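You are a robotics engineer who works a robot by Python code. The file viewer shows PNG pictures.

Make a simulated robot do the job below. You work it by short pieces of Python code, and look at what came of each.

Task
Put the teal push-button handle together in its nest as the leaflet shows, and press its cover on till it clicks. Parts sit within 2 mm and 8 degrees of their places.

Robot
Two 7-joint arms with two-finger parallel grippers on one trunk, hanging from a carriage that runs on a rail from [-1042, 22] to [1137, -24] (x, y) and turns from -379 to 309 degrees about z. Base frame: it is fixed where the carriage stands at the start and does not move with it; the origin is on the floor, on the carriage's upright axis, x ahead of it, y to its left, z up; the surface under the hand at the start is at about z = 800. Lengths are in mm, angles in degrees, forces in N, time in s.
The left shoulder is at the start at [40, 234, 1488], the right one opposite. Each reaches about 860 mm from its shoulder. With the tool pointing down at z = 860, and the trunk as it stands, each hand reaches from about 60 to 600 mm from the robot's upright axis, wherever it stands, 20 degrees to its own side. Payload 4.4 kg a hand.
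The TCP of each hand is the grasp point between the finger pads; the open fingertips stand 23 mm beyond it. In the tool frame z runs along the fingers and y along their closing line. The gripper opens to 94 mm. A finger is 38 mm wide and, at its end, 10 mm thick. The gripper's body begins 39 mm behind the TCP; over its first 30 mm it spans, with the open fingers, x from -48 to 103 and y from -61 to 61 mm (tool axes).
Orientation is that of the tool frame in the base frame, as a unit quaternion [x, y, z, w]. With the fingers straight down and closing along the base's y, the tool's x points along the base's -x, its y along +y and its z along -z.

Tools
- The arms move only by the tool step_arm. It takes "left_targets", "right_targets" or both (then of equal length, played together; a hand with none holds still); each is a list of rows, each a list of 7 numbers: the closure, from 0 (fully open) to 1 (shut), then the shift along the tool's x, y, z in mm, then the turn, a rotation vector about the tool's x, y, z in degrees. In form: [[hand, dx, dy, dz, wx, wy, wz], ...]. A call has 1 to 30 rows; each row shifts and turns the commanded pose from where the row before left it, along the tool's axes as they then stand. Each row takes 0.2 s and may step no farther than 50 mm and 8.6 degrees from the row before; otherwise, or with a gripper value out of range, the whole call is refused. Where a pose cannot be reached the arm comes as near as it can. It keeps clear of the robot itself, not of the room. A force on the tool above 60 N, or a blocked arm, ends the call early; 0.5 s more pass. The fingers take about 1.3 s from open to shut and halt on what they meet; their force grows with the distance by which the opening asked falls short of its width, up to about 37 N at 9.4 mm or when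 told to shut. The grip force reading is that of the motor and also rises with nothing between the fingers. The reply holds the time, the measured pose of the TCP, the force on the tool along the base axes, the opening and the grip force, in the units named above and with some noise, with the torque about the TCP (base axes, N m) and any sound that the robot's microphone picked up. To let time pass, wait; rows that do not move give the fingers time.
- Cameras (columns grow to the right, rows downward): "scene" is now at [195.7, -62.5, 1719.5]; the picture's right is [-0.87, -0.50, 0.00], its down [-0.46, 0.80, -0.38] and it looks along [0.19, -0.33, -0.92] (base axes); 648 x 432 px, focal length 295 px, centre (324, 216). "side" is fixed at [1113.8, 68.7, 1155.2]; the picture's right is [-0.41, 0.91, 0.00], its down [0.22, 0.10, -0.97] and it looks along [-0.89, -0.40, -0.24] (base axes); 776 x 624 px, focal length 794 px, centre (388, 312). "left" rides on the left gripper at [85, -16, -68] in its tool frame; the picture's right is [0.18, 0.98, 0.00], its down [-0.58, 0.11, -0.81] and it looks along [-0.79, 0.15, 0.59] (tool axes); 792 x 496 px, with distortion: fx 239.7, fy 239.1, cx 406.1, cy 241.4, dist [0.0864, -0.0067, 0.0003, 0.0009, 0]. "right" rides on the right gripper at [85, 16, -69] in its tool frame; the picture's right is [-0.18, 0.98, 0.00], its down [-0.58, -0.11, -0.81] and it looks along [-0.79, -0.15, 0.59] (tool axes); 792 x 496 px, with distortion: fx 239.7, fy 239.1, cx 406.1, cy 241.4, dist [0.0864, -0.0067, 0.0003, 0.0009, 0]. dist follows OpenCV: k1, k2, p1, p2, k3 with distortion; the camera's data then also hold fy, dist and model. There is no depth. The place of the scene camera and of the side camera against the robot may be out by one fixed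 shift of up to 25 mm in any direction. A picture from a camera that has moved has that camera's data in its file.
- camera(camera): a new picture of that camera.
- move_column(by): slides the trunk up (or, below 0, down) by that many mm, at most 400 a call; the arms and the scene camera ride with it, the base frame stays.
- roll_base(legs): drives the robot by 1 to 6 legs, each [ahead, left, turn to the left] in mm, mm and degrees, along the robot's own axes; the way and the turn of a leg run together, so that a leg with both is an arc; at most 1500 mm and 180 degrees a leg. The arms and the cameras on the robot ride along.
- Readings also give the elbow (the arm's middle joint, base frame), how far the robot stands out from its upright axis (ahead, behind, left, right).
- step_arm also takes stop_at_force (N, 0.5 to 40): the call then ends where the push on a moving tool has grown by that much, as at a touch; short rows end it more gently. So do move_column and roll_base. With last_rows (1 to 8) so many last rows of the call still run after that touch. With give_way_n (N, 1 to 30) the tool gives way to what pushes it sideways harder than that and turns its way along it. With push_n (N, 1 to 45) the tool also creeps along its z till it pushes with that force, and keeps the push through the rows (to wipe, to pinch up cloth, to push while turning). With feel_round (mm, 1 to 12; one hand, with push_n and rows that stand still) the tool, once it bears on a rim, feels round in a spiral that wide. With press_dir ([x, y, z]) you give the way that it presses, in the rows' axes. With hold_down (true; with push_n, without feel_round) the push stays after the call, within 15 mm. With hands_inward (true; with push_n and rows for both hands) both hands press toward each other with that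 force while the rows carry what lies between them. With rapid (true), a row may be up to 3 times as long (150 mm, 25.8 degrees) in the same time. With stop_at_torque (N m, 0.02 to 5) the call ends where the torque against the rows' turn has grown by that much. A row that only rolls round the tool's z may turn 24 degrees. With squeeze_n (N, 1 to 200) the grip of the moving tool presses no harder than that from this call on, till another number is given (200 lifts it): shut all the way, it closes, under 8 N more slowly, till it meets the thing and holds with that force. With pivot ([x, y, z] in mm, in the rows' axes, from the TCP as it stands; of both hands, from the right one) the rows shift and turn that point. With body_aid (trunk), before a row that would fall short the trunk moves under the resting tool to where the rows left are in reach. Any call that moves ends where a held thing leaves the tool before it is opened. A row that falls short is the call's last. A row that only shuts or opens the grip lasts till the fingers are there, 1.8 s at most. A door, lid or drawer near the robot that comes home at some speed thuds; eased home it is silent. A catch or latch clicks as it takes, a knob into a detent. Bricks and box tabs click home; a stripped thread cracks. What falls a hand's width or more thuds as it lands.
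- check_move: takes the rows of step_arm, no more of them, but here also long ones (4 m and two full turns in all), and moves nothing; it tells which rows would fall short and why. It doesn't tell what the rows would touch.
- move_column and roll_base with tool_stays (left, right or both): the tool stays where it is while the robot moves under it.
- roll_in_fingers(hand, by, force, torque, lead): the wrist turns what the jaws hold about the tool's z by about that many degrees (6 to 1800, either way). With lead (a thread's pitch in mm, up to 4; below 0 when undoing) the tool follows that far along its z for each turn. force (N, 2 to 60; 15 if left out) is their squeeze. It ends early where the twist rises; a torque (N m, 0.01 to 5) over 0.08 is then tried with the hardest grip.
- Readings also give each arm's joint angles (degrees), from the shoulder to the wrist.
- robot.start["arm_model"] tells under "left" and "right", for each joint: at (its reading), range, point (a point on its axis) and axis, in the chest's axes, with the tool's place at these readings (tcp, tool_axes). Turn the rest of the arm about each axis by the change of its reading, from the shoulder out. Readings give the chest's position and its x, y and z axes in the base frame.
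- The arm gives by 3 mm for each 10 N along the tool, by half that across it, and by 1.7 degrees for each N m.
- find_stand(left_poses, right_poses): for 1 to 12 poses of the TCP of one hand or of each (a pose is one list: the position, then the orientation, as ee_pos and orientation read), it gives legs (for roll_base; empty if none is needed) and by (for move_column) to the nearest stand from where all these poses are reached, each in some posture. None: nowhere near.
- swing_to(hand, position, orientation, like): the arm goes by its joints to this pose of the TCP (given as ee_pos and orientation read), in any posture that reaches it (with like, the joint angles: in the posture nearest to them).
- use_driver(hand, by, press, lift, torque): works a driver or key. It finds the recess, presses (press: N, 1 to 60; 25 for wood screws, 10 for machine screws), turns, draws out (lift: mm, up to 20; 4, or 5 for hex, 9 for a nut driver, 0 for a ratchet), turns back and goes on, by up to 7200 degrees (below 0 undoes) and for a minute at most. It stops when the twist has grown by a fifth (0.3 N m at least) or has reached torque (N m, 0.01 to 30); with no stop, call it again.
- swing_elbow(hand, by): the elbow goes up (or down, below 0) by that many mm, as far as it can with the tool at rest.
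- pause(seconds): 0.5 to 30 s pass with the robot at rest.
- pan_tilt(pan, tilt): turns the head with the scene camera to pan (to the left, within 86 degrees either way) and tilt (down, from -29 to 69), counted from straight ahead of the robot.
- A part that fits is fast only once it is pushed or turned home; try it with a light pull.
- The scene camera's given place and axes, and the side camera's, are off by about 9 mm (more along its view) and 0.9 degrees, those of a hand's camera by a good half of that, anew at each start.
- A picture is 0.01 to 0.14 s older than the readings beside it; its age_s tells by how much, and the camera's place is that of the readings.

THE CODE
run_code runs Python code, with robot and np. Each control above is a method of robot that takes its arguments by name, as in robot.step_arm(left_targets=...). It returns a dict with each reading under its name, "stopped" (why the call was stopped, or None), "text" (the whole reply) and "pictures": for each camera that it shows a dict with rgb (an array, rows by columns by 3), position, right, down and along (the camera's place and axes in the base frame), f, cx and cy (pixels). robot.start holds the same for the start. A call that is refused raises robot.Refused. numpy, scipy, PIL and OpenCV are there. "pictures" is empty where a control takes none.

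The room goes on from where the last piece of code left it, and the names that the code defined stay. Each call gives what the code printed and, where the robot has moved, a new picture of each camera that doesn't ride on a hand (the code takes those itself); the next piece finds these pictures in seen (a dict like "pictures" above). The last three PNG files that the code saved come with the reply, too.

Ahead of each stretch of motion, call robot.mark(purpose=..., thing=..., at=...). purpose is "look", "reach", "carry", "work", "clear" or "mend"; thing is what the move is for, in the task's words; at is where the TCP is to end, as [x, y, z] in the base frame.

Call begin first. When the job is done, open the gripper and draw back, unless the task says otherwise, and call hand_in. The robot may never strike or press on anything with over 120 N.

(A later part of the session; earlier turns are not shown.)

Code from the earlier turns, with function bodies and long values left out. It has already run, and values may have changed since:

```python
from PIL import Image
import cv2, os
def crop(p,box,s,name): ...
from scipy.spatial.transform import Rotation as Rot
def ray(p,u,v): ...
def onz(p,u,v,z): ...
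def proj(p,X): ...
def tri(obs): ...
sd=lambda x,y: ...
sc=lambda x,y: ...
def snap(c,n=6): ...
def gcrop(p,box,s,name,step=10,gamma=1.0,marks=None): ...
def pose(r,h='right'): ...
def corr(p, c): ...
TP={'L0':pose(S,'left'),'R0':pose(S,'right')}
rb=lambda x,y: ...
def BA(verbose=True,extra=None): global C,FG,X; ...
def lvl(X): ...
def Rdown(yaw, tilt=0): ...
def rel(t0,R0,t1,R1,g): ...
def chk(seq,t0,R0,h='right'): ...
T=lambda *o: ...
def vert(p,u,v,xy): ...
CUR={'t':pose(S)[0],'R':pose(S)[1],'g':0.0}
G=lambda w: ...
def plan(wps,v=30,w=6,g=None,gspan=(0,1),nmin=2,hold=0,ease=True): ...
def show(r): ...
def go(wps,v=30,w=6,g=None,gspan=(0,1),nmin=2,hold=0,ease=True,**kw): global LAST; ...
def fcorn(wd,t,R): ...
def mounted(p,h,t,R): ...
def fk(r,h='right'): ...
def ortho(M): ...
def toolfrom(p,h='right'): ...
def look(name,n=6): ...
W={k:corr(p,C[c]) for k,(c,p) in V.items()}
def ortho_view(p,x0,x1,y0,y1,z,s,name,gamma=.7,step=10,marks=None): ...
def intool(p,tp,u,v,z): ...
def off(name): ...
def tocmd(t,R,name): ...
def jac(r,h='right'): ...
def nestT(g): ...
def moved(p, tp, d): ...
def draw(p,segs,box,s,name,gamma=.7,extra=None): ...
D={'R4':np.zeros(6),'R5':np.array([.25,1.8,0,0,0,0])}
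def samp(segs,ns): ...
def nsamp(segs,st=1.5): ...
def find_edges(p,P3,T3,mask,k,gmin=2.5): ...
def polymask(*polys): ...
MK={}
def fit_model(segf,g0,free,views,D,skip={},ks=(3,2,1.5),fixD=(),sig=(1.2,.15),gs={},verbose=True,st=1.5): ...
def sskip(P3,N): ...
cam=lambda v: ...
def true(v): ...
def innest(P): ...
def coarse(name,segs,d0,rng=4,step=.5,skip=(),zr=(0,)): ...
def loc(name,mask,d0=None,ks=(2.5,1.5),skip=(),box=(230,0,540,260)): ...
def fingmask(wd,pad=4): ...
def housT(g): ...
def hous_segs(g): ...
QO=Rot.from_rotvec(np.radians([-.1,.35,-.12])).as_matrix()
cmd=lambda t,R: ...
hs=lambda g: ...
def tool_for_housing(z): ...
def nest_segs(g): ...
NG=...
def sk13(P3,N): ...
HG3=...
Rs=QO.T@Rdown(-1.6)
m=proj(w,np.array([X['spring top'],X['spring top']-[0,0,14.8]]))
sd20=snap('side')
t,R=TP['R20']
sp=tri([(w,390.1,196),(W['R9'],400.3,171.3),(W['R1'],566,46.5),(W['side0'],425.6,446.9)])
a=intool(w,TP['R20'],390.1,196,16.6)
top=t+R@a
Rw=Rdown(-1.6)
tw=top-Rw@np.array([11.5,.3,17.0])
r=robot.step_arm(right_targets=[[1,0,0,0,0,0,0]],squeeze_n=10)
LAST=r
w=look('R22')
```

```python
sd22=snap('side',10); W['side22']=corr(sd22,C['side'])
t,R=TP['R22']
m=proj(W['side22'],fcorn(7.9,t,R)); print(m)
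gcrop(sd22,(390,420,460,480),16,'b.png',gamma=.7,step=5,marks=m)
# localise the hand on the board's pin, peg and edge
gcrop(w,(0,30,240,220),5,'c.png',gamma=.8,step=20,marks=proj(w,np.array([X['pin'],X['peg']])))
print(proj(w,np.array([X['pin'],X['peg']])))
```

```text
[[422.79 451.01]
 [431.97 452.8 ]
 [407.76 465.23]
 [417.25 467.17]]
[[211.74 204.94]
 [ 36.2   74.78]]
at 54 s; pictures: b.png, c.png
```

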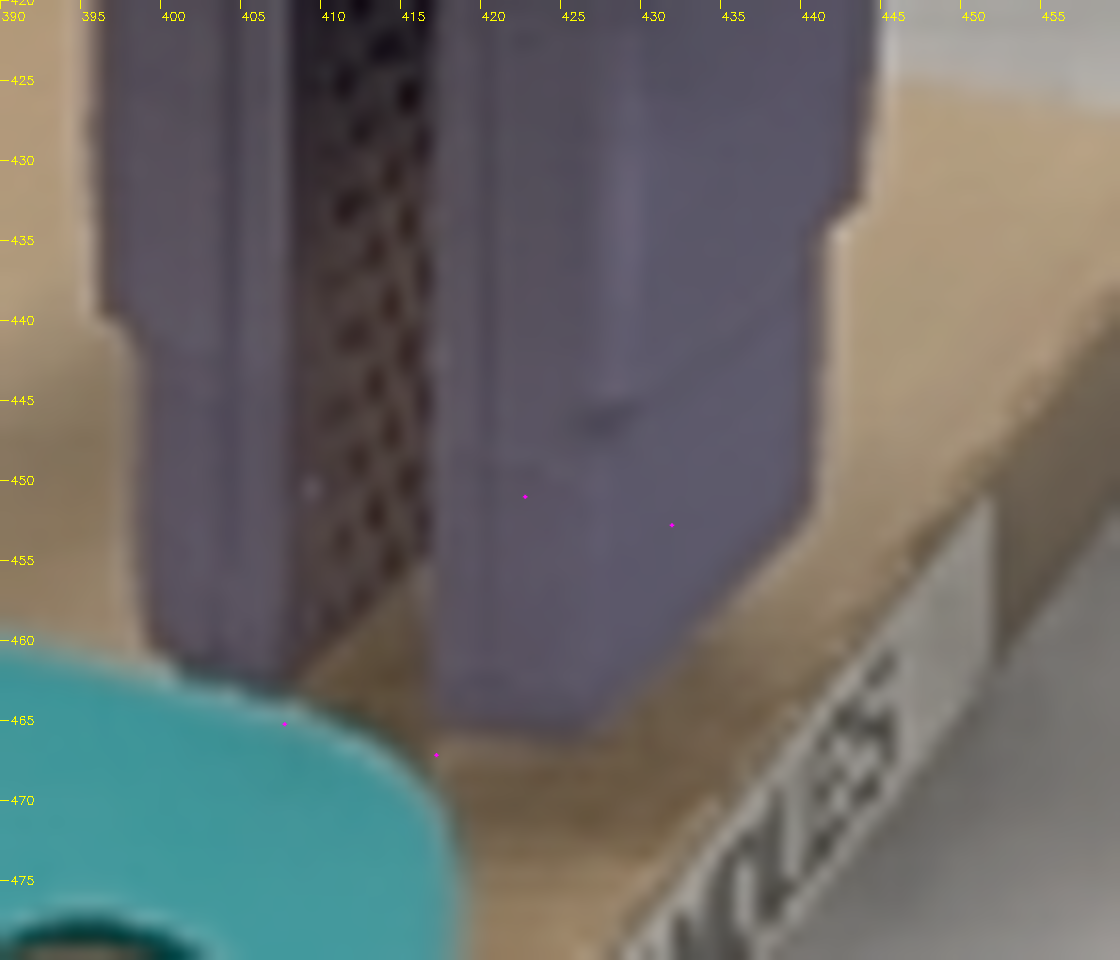

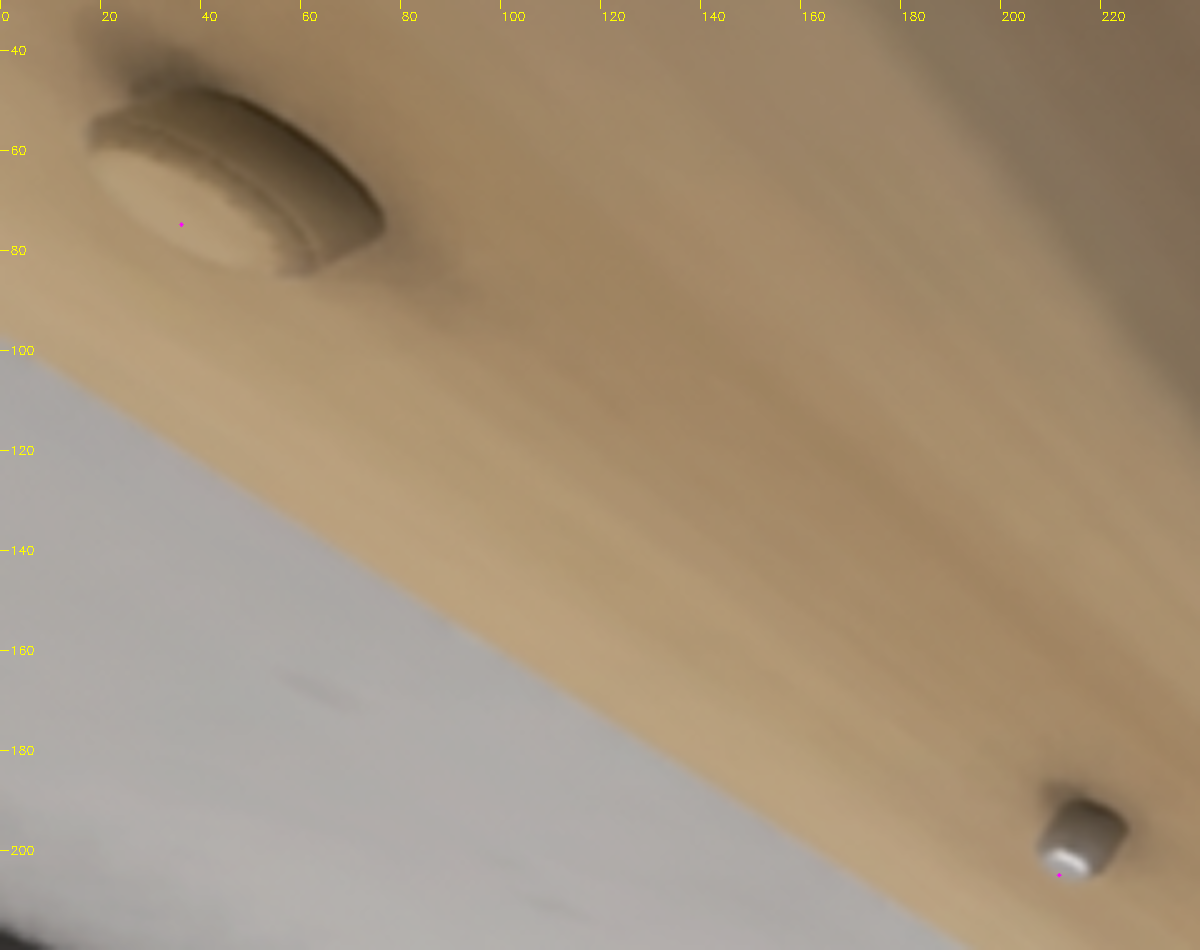

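```python
SPR=np.array([13.0,.35,31.5])
_nest1=nest_segs
def nest_segs(g):
    s=_nest1(g); o,R=nestT(g); Q=Rot.from_euler('z',g['dpsi'],degrees=True).as_matrix(); d=np.array([g['dx'],g['dy'],0])
    return [(n,o+d+Q@(a-o),o+d+Q@(b-o)) if n in('lip','lipend','out') else (n,a,b) for n,a,b in s]
NG.update(dx=.4,dy=.3,dpsi=-.15)
MK['R19']=fingmask(50)
NG,E=fit_model(nest_segs,NG,['dx','dy','dpsi'],['R19'],D,ks=(2,1.5))
def pinpos(): 
    o,R=nestT(NG); return o+[NG['dx'],NG['dy'],835.4]+Rot.from_euler('z',NG['psi']+NG['dpsi'],degrees=True).apply([-18.25,.05,0])
print(pinpos())
OFF=np.array([-.9,2.4,-2.0]); QO=Rot.from_rotvec(np.radians([0,.2,0])).as_matrix()
Rw=Rdown(-1.6); tw=pinpos()+[0,0,3.5]-Rw@SPR
robot.mark(purpose='carry',thing='spring',at=(tw-OFF-[0,0,13]).round(1).tolist())
c=cmd(tw,Rw)
r=go([(CUR['t']+[0,0,18],CUR['R']),((415,-204,886),c[1]),((300,-229,895),c[1]),((195,-252,888),c[1]),(c[0]+[0,0,7],c[1]),c],v=26)
w=look('R23')
mkS=fingmask(7.9)|polymask([(380,158),(406,158),(406,300),(378,300)])
t,R=loc('R23',mkS)
print('spring foot - pin',t+R@SPR-pinpos())
gcrop(w,(345,115,455,225),10,'a.png',gamma=.6,marks=proj(cam('R23'),pinpos()))
sd23=snap('side',10); gcrop(sd23,(425,335,495,395),15,'b.png',gamma=.7,step=5)
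```

```text
{'dx': 0.37, 'dy': 0.41, 'dpsi': -0.15}
R19 345 med 0.12 [-0.46  1.79 -0.63 -0.05  0.22  0.04] [ 177.82 -250.23  848.89]
[ 163.4  -251.31  835.4 ]
t 56.8 pos [ 177.1 -254.2  872.9] cmd [ 177.28 -254.42  872.4 ] rot err [-0.12 -0.26  0.22] F [0.7, 0.4, -0.3] M [0.02, -0.01, -0.02] w 7.8 gf 26.1 stopped None
   joints [-16.3, 40.2, -43.1, 105.8, 16.2, -65.9, 49.4] chest [0.7, 0.3, 1488.0] {"right joints allow a turn about the tool's z of": [170.0, -290.0]}
R23 true [ 178.25 -254.93  871.56] true-cmd [ 0.97 -0.51 -0.84] rot [ 0.05 -0.19  0.18]
{}
R23 297 med 0.09 [-1.55  2.57 -0.62 -0.2   0.28 -0.  ] [ 176.7  -252.37  870.94]
  true-cmd [-0.58  2.05 -1.46] true-read [-0.4   1.83 -1.96] rot vs nest [-0.15 -0.12  0.17]
spring foot - pin [ 0.38 -0.47  4.01]
at 57 s; pictures: scene, side, fit.png, a.png, b.png
```

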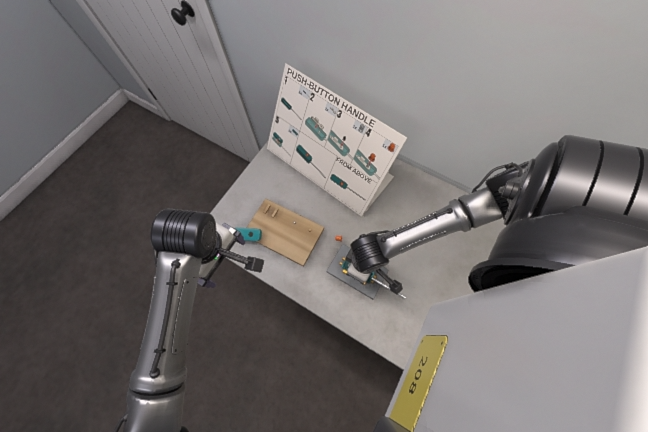

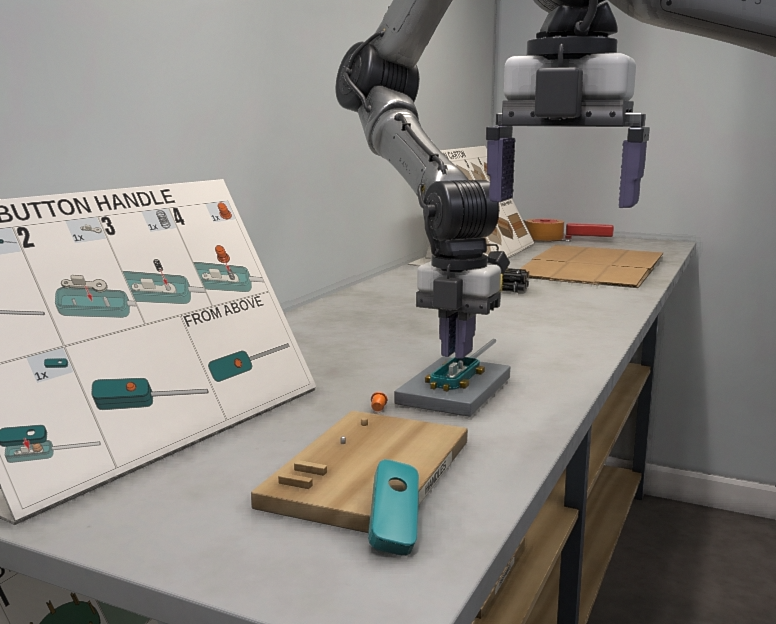

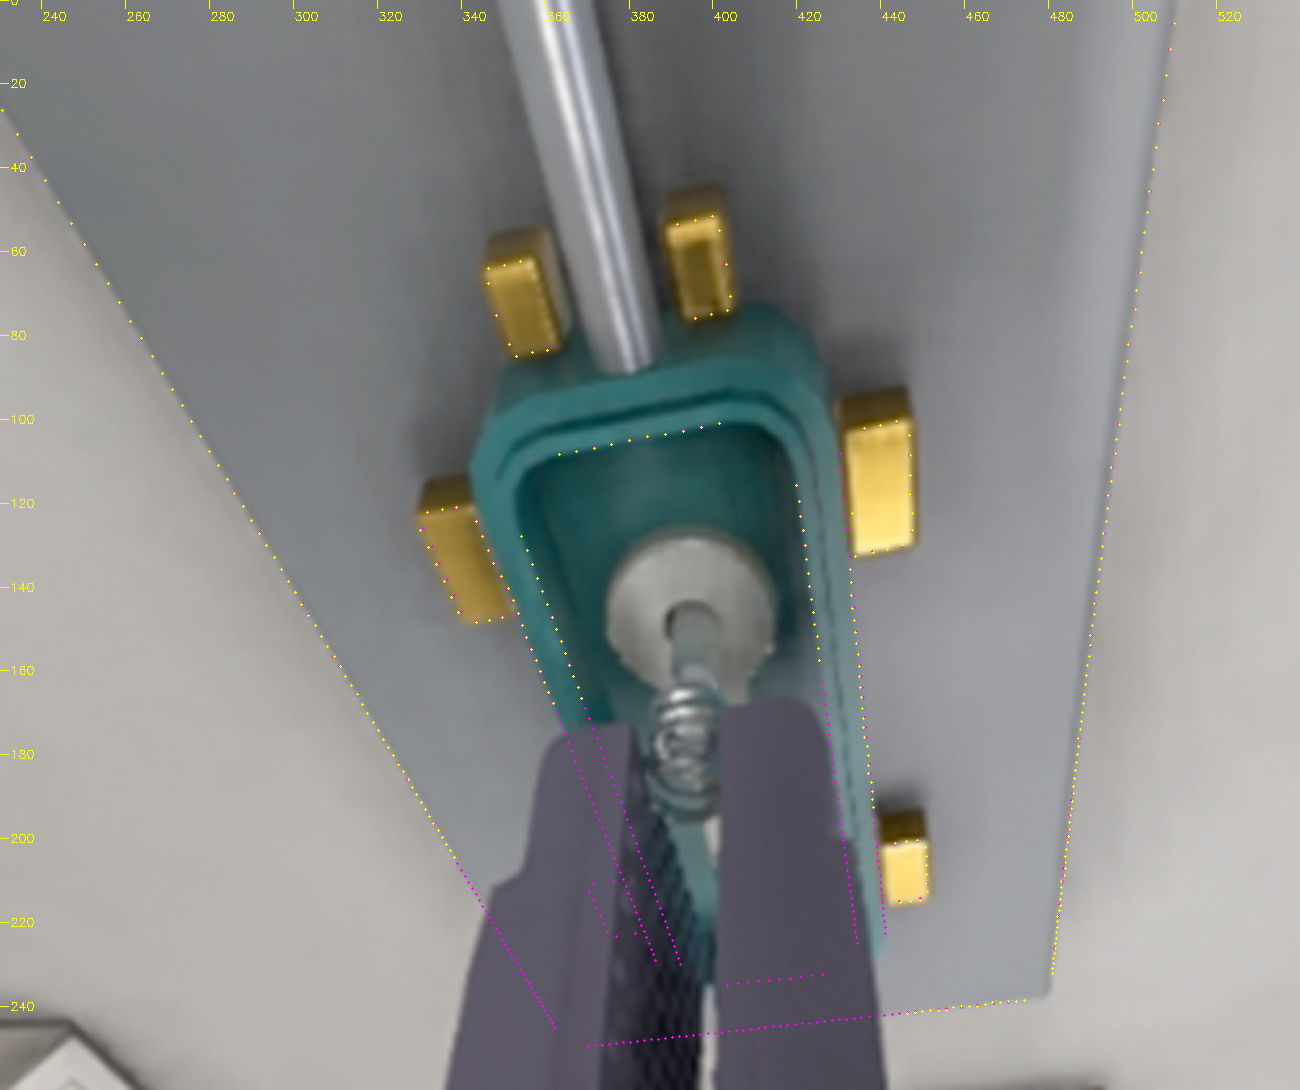

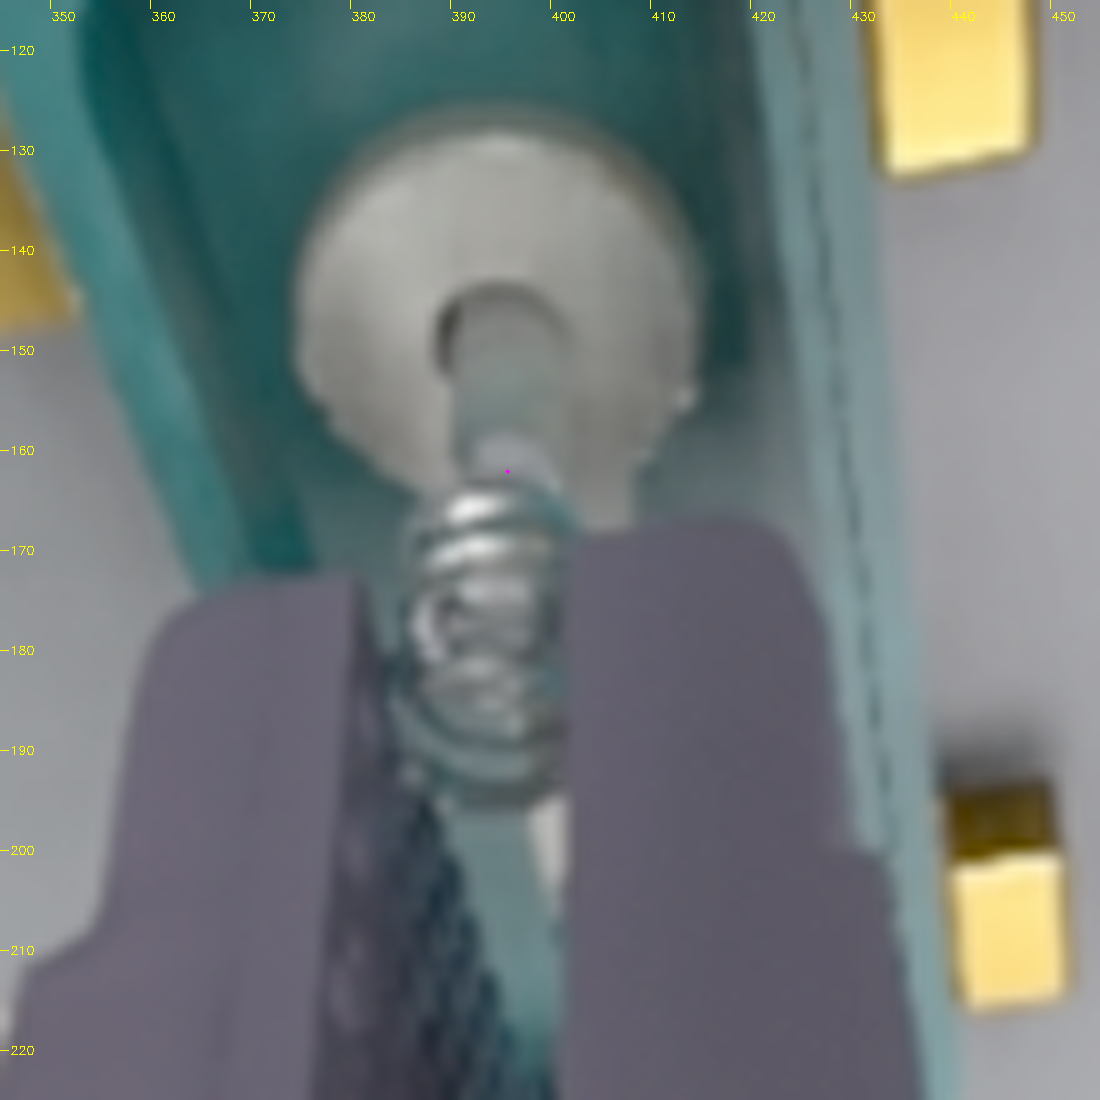

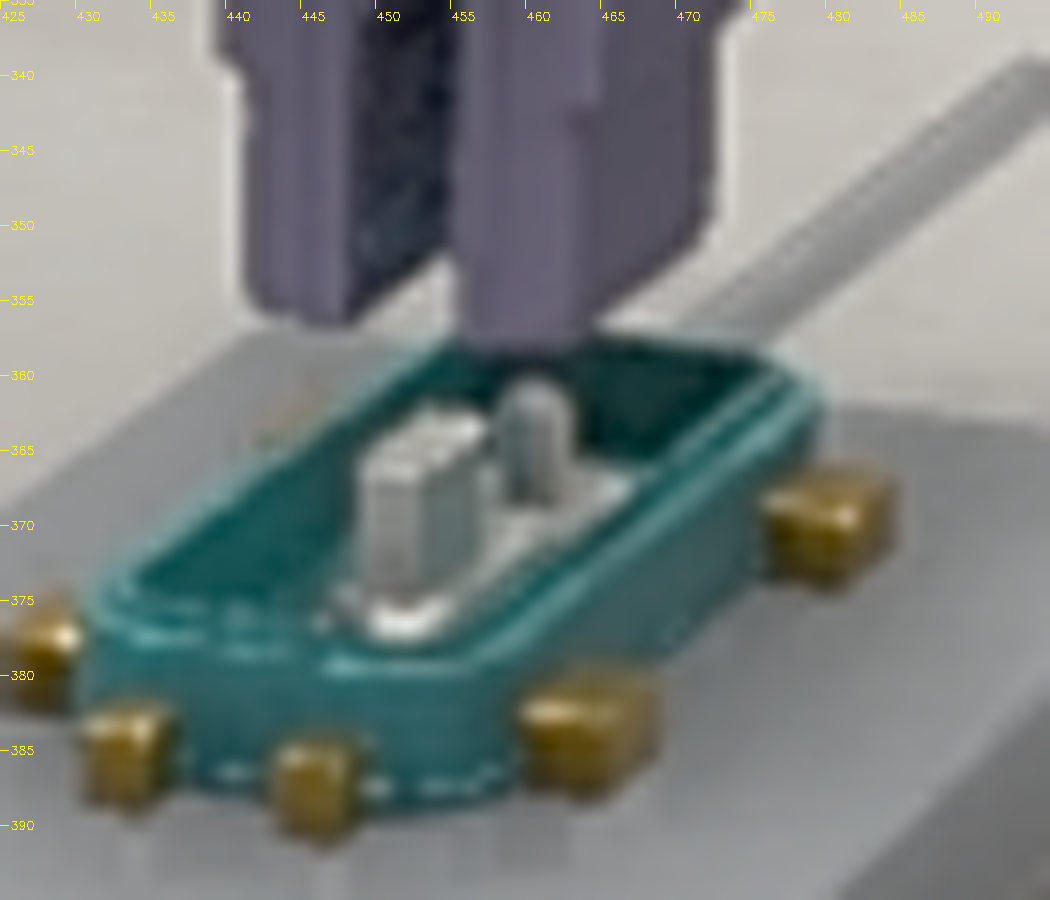

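```python
def go(wps,v=30,w=6,g=None,gspan=(0,1),nmin=2,hold=0,ease=True,**kw):
    global LAST
    rows,t,R,g1=plan(wps,v,w,g,gspan,nmin,hold,ease)
    r=robot.step_arm(right_targets=rows,**kw); LAST=r
    CUR.update(t=t,R=R,g=g1); show(r)
    if r['stopped']: print('STOPPED after',len(rows),'planned rows')
    return r
c0=CUR['t'].copy(); Rc=CUR['R'].copy()
r=go([(c0+[-.25,.3,-2.5],Rc),(c0+[-.25,.3,-13],Rc)],v=1.8,ease=False,stop_at_force=3)
w=look('R24'); t,R=loc('R24',mkS)
print('spring foot - pin',t+R@SPR-pinpos())
gcrop(w,(345,125,455,235),10,'a.png',gamma=.6,marks=proj(cam('R24'),pinpos()))
sd23=snap('side',10); gcrop(sd23,(425,335,495,395),15,'b.png',gamma=.7,step=5)
```

```text
t 58.9 pos [ 175.8 -254.2  858.9] cmd [ 177.03 -254.12  859.4 ] rot err [ 0.11 -0.03  0.11] F [0.9, -0.3, -0.4] M [-0.03, -0.01, -0.02] w 7.8 gf 25.2 stopped None
   joints [-15.9, 39.1, -43.5, 102.7, 15.9, -63.9, 48.7] chest [0.6, 0.2, 1488.0] {"right joints allow a turn about the tool's z of": [170.0, -300.0]}
R24 true [ 177.5  -254.59  857.52] true-cmd [ 0.47 -0.47 -1.88] rot [ 0.01 -0.16  0.18]
{}
R24 228 med 0.07 [-1.95  1.37 -1.16 -0.12  0.33 -0.01] [ 175.56 -253.22  856.36]
  true-cmd [-1.47  0.91 -3.04] true-read [-0.24  0.98 -2.54] rot vs nest [-0.11 -0.03  0.16]
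spring foot - pin [ -0.81  -1.29 -10.55]
at 59 s; pictures: scene, side, fit.png, a.png, b.png
```

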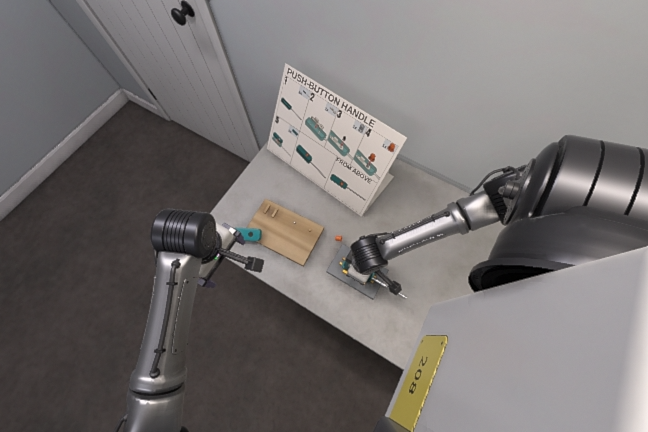

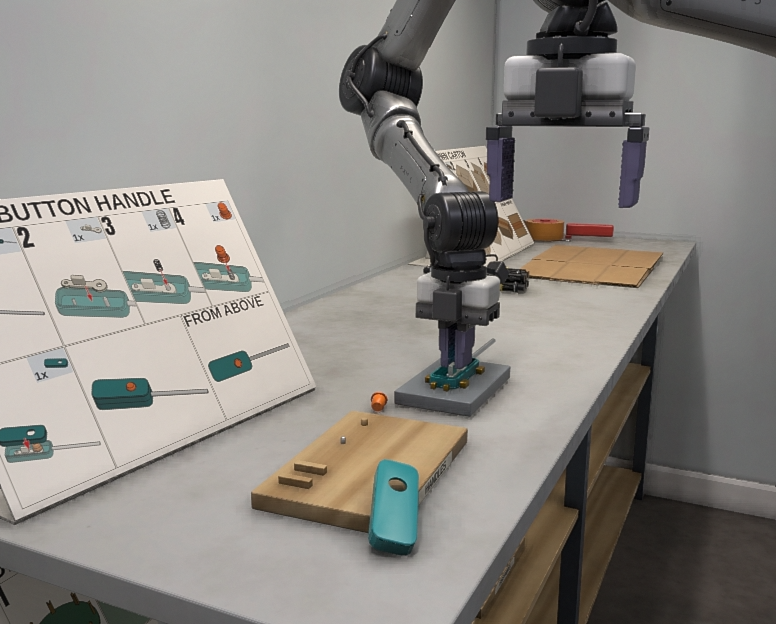

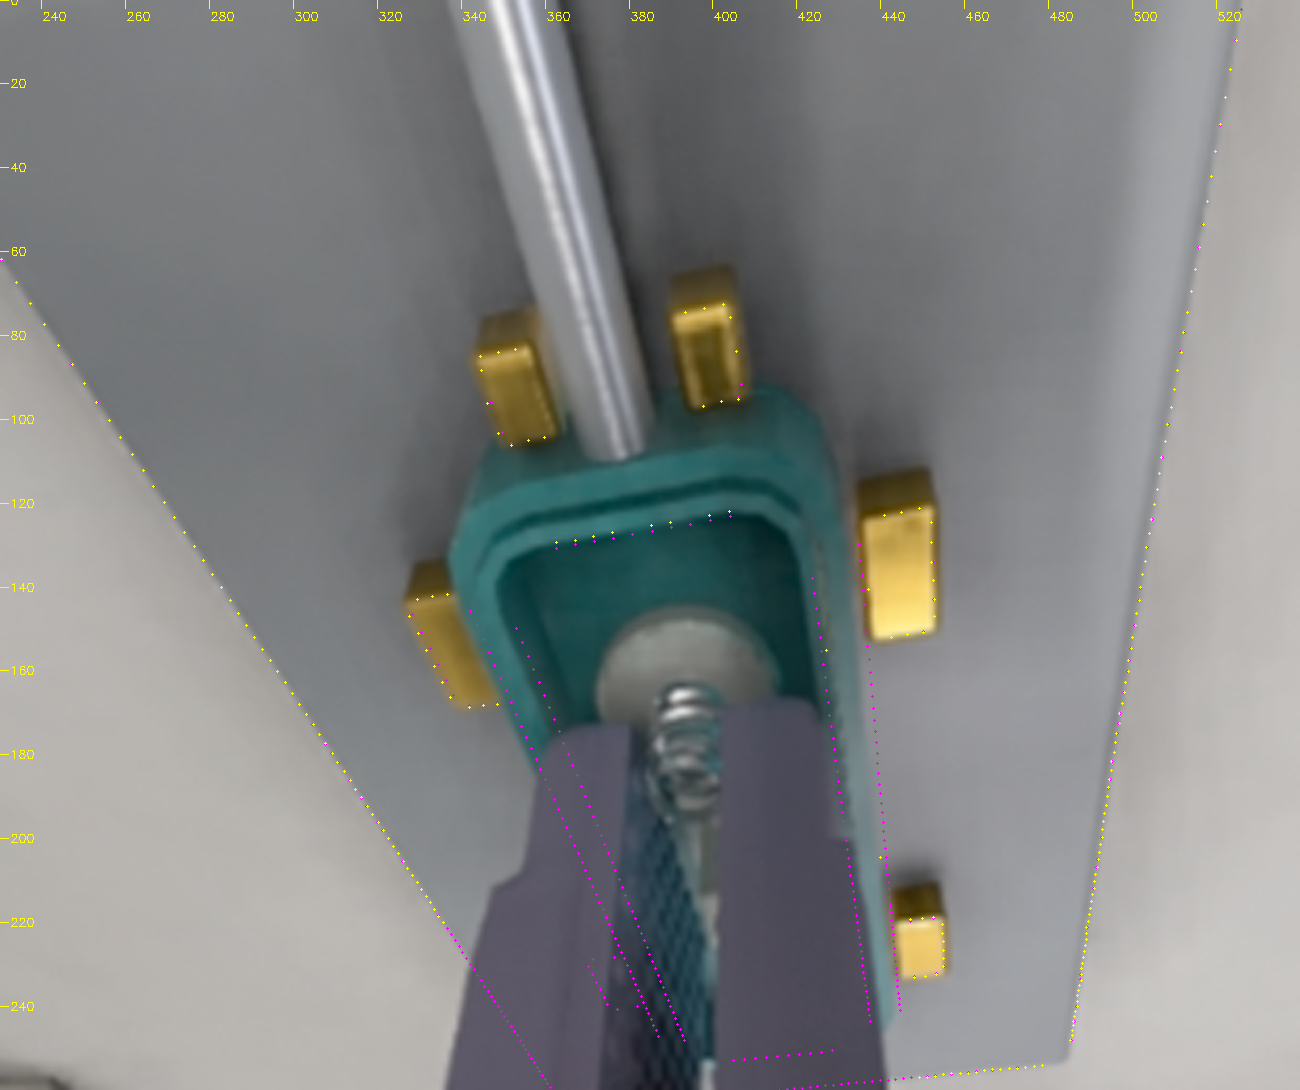

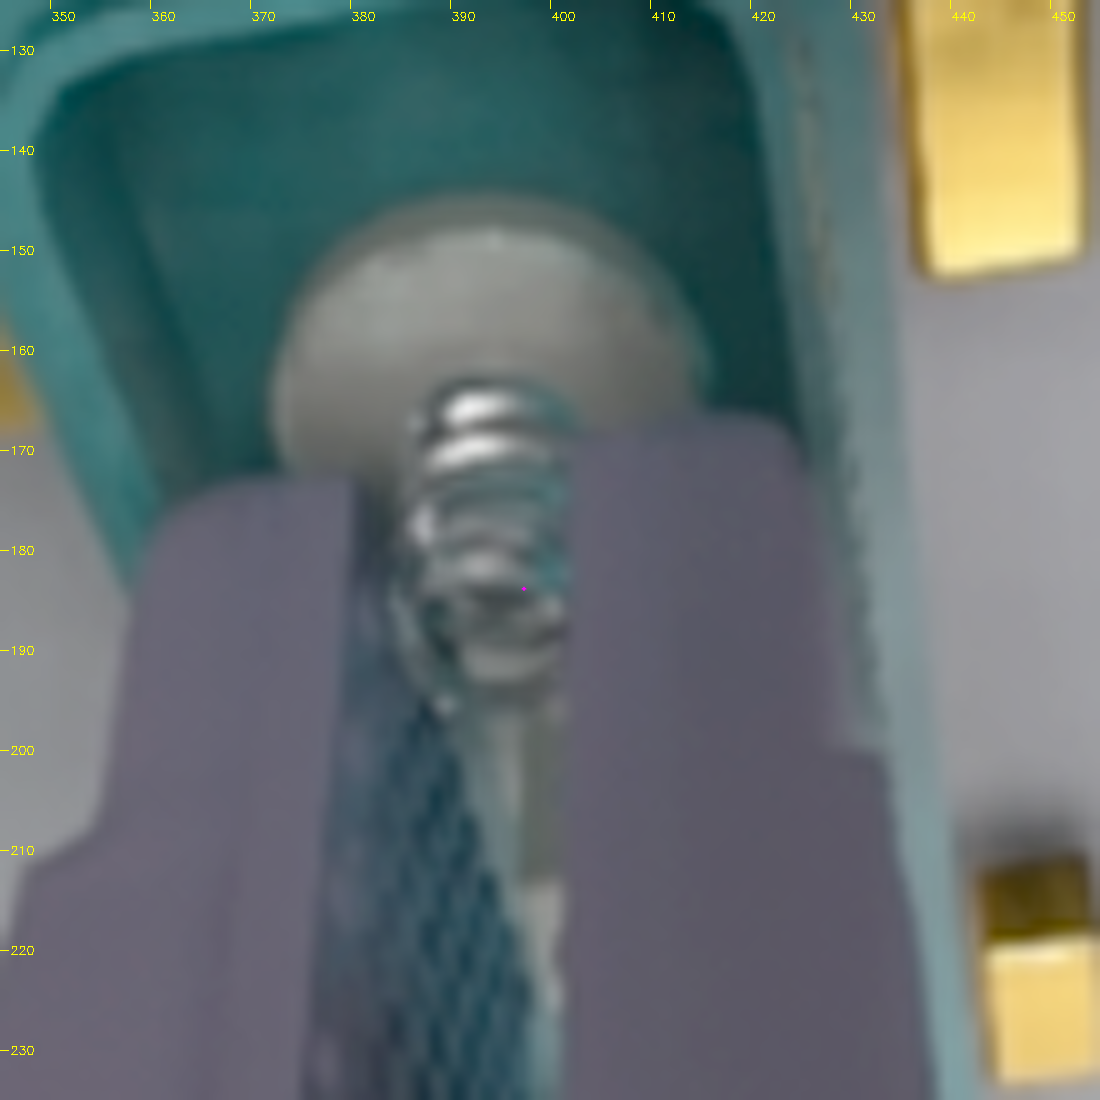

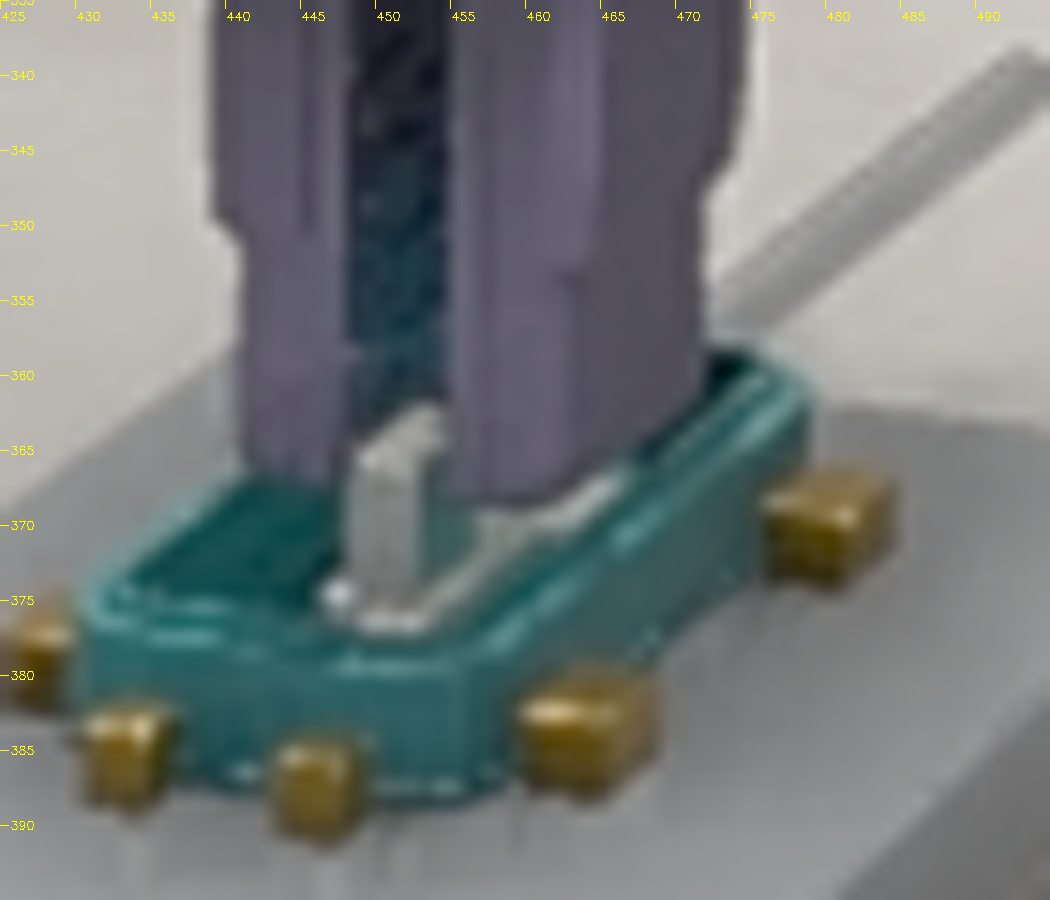

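```python
robot.mark(purpose='clear',thing='spring',at=[177,-254,885])
rows=[[1,0,0,-1.5,0,0,0],[G(20),0,0,0,0,0,0]]
r=robot.step_arm(right_targets=rows); LAST=r; CUR['t']=CUR['t']+[0,0,1.5]; CUR['g']=G(20); show(r)
w=look('R25'); t,R=loc('R25',fingmask(20),skip=('lip','lipend','out'))
gcrop(w,(345,125,455,235),10,'a.png',gamma=.6)
```

```text
t 59.8 pos [ 175.3 -254.2  860.1] cmd [ 177.03 -254.12  860.9 ] rot err [ 0.11 -0.15  0.23] F [-0.1, -0.8, 0.1] M [0.01, 0.02, -0.03] w 19.9 gf 0.0 stopped None
   joints [-16.0, 39.2, -43.4, 103.2, 15.9, -64.2, 48.8] chest [0.6, 0.2, 1488.0] {"right joints allow a turn about the tool's z of": [170.0, -290.0]}
R25 true [ 176.04 -254.28  858.34] true-cmd [-0.99 -0.16 -2.56] rot [ 0.06 -0.18  0.21]
{}
R25 195 med 0.08 [-0.45  1.01  0.04 -0.14  0.34 -0.03] [ 175.59 -253.27  858.38]
  true-cmd [-1.44  0.85 -2.52] true-read [ 0.29  0.93 -1.72] rot vs nest [-0.08 -0.04  0.17]
at 60 s; pictures: scene, side, R25.png, fit.png, a.png
```

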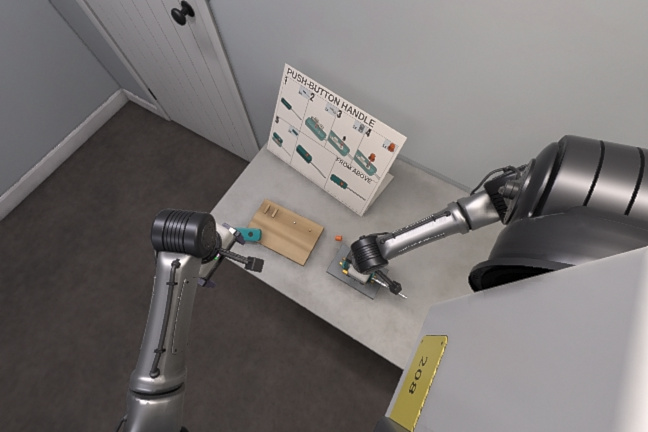

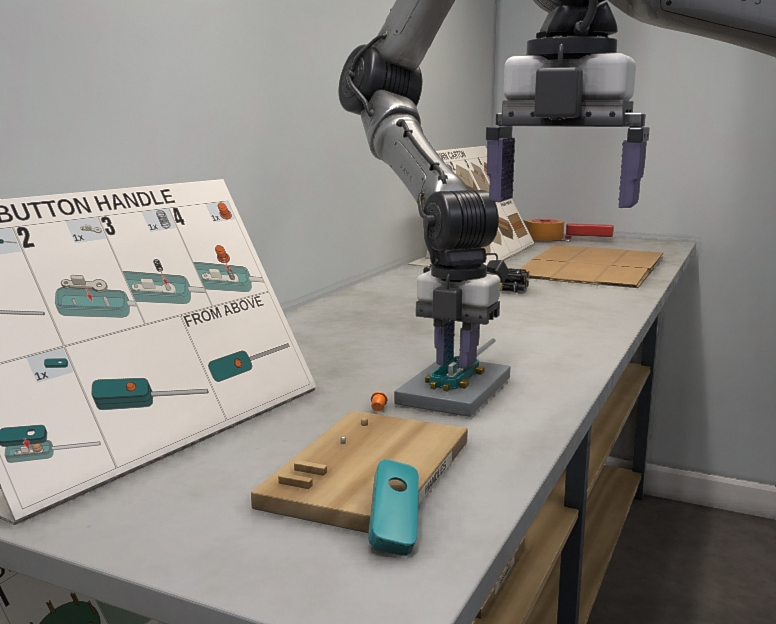

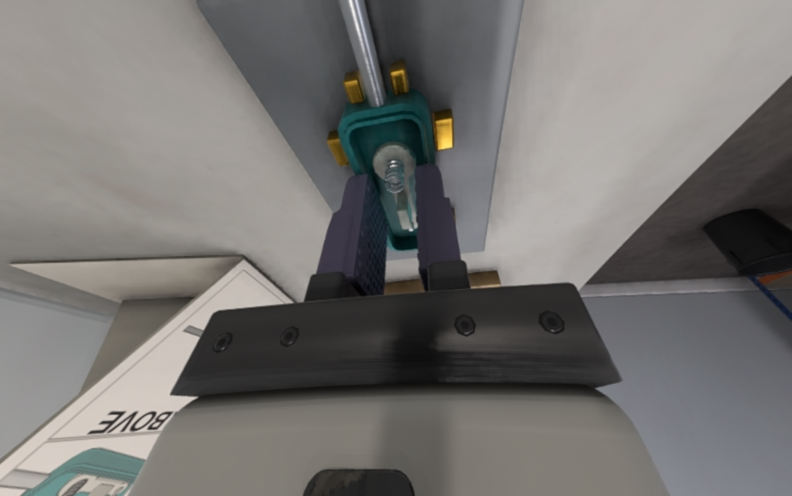

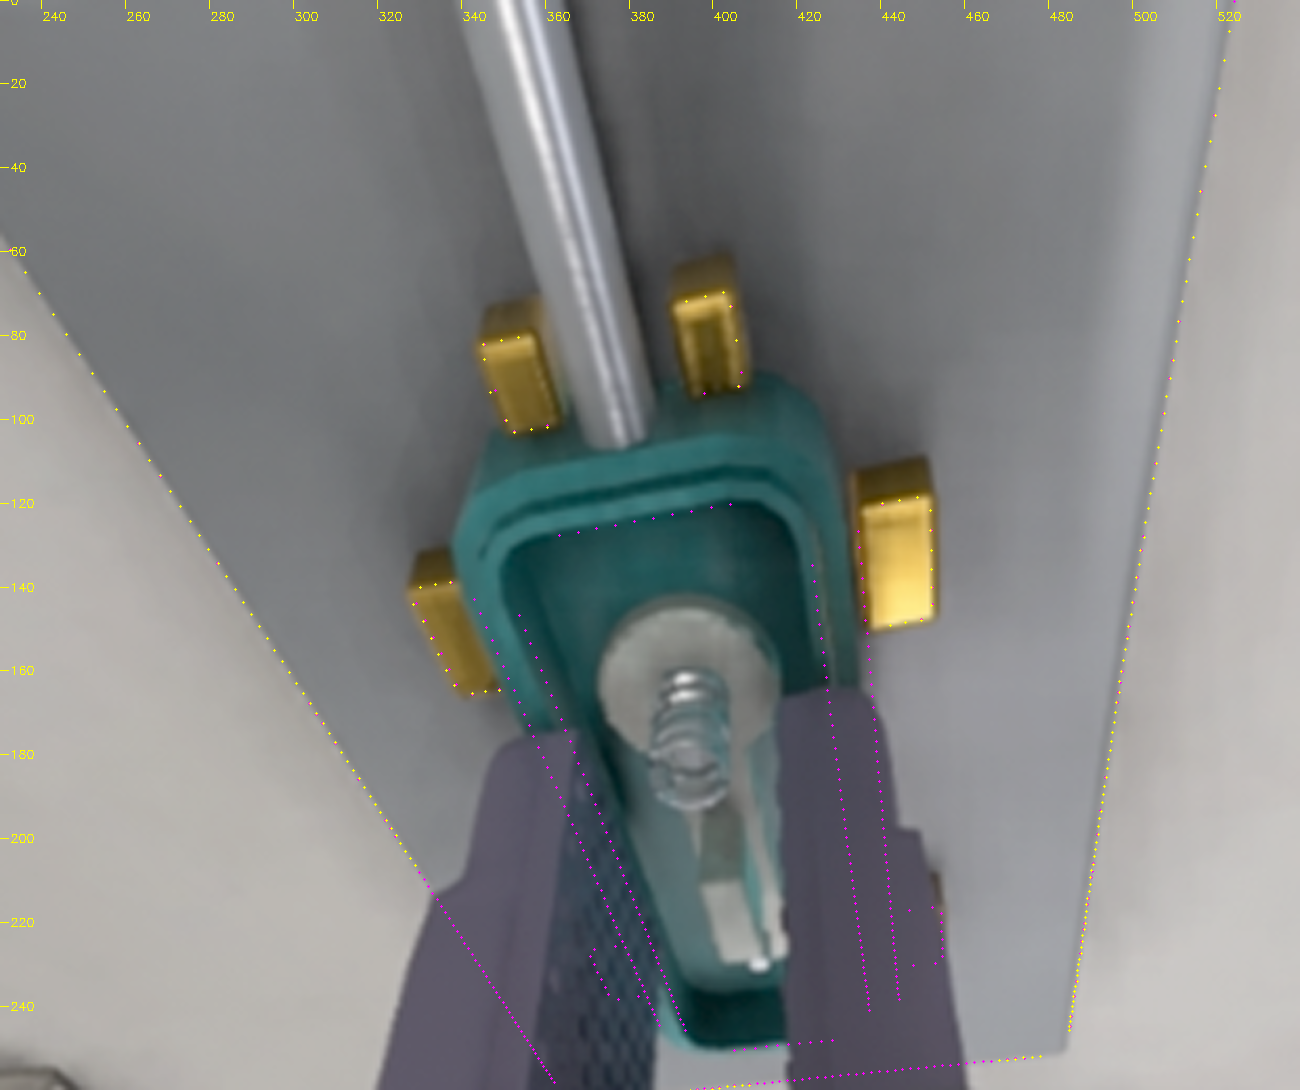

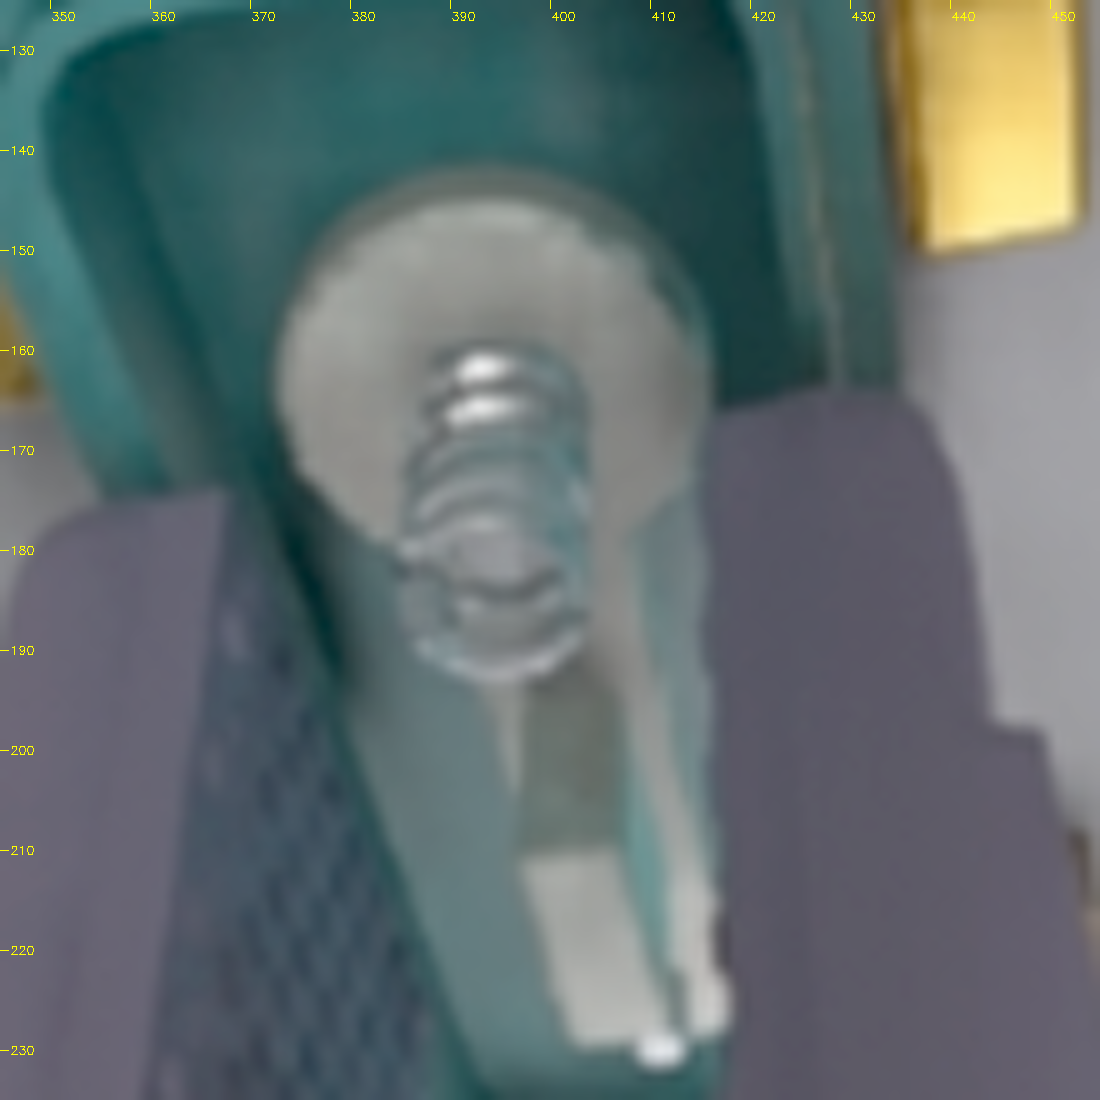

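```python
def but_axes(g):
    al=np.radians(g['al']); y=np.radians(g['yaw'])
    a=np.array([np.cos(al)*np.cos(y),np.cos(al)*np.sin(y),-np.sin(al)]); v=np.array([-np.sin(y),np.cos(y),0]); return np.array([g['x'],g['y'],g['z']]),a,v,np.cross(a,v)
def ring(F,a,v,b,s,r,n=48):
    th=np.arange(n)*2*np.pi/n; return F+a*s+r*(np.outer(np.cos(th),v)+np.outer(np.sin(th),b))
def but_hulls(g):
    F,a,v,b=but_axes(g)
    return [np.r_[ring(F,a,v,b,0,g['rf']),ring(F,a,v,b,g['tf'],g['rf'])],np.r_[ring(F,a,v,b,g['tf'],g['rc']),ring(F,a,v,b,g['L']-1,g['rc']),ring(F,a,v,b,g['L'],g['rc']-1)]]
def render(p,hulls,box,s=8):
    m=np.zeros(((box[3]-box[1])*s,(box[2]-box[0])*s),np.uint8)
    for h in hulls:
        uv=((proj(p,h)-box[:2])*s-.5)*16; cv2.fillConvexPoly(m,cv2.convexHull(np.round(uv).astype(np.int32)),255,cv2.LINE_8,4)
    return m
def outline(p,hulls,box,s,name,gamma=.8):
    gcrop(p,box,s,name,gamma=gamma,step=5 if s>11 else 10); im=np.array(Image.open(name))
    for h in hulls:
        uv=((proj(p,h)-box[:2])*s); cv2.polylines(im,[cv2.convexHull(np.round(uv).astype(np.int32))],True,(0,255,255),1)
    Image.fromarray(im).save(name)
BG=dict(x=274.3,y=-317.3,z=810.8,yaw=19,al=10,rf=10,rc=7.5,tf=2,L=16)
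outline(W['side0'],but_hulls(BG),(362,385,397,418),24,'a.png')
outline(cam('R4'),but_hulls(BG),(328,200,368,240),20,'b.png')
outline(cam('R19'),but_hulls(BG),(345,255,385,295),20,'c.png')
```

```text
at 60 s; pictures: a.png, b.png, c.png
```

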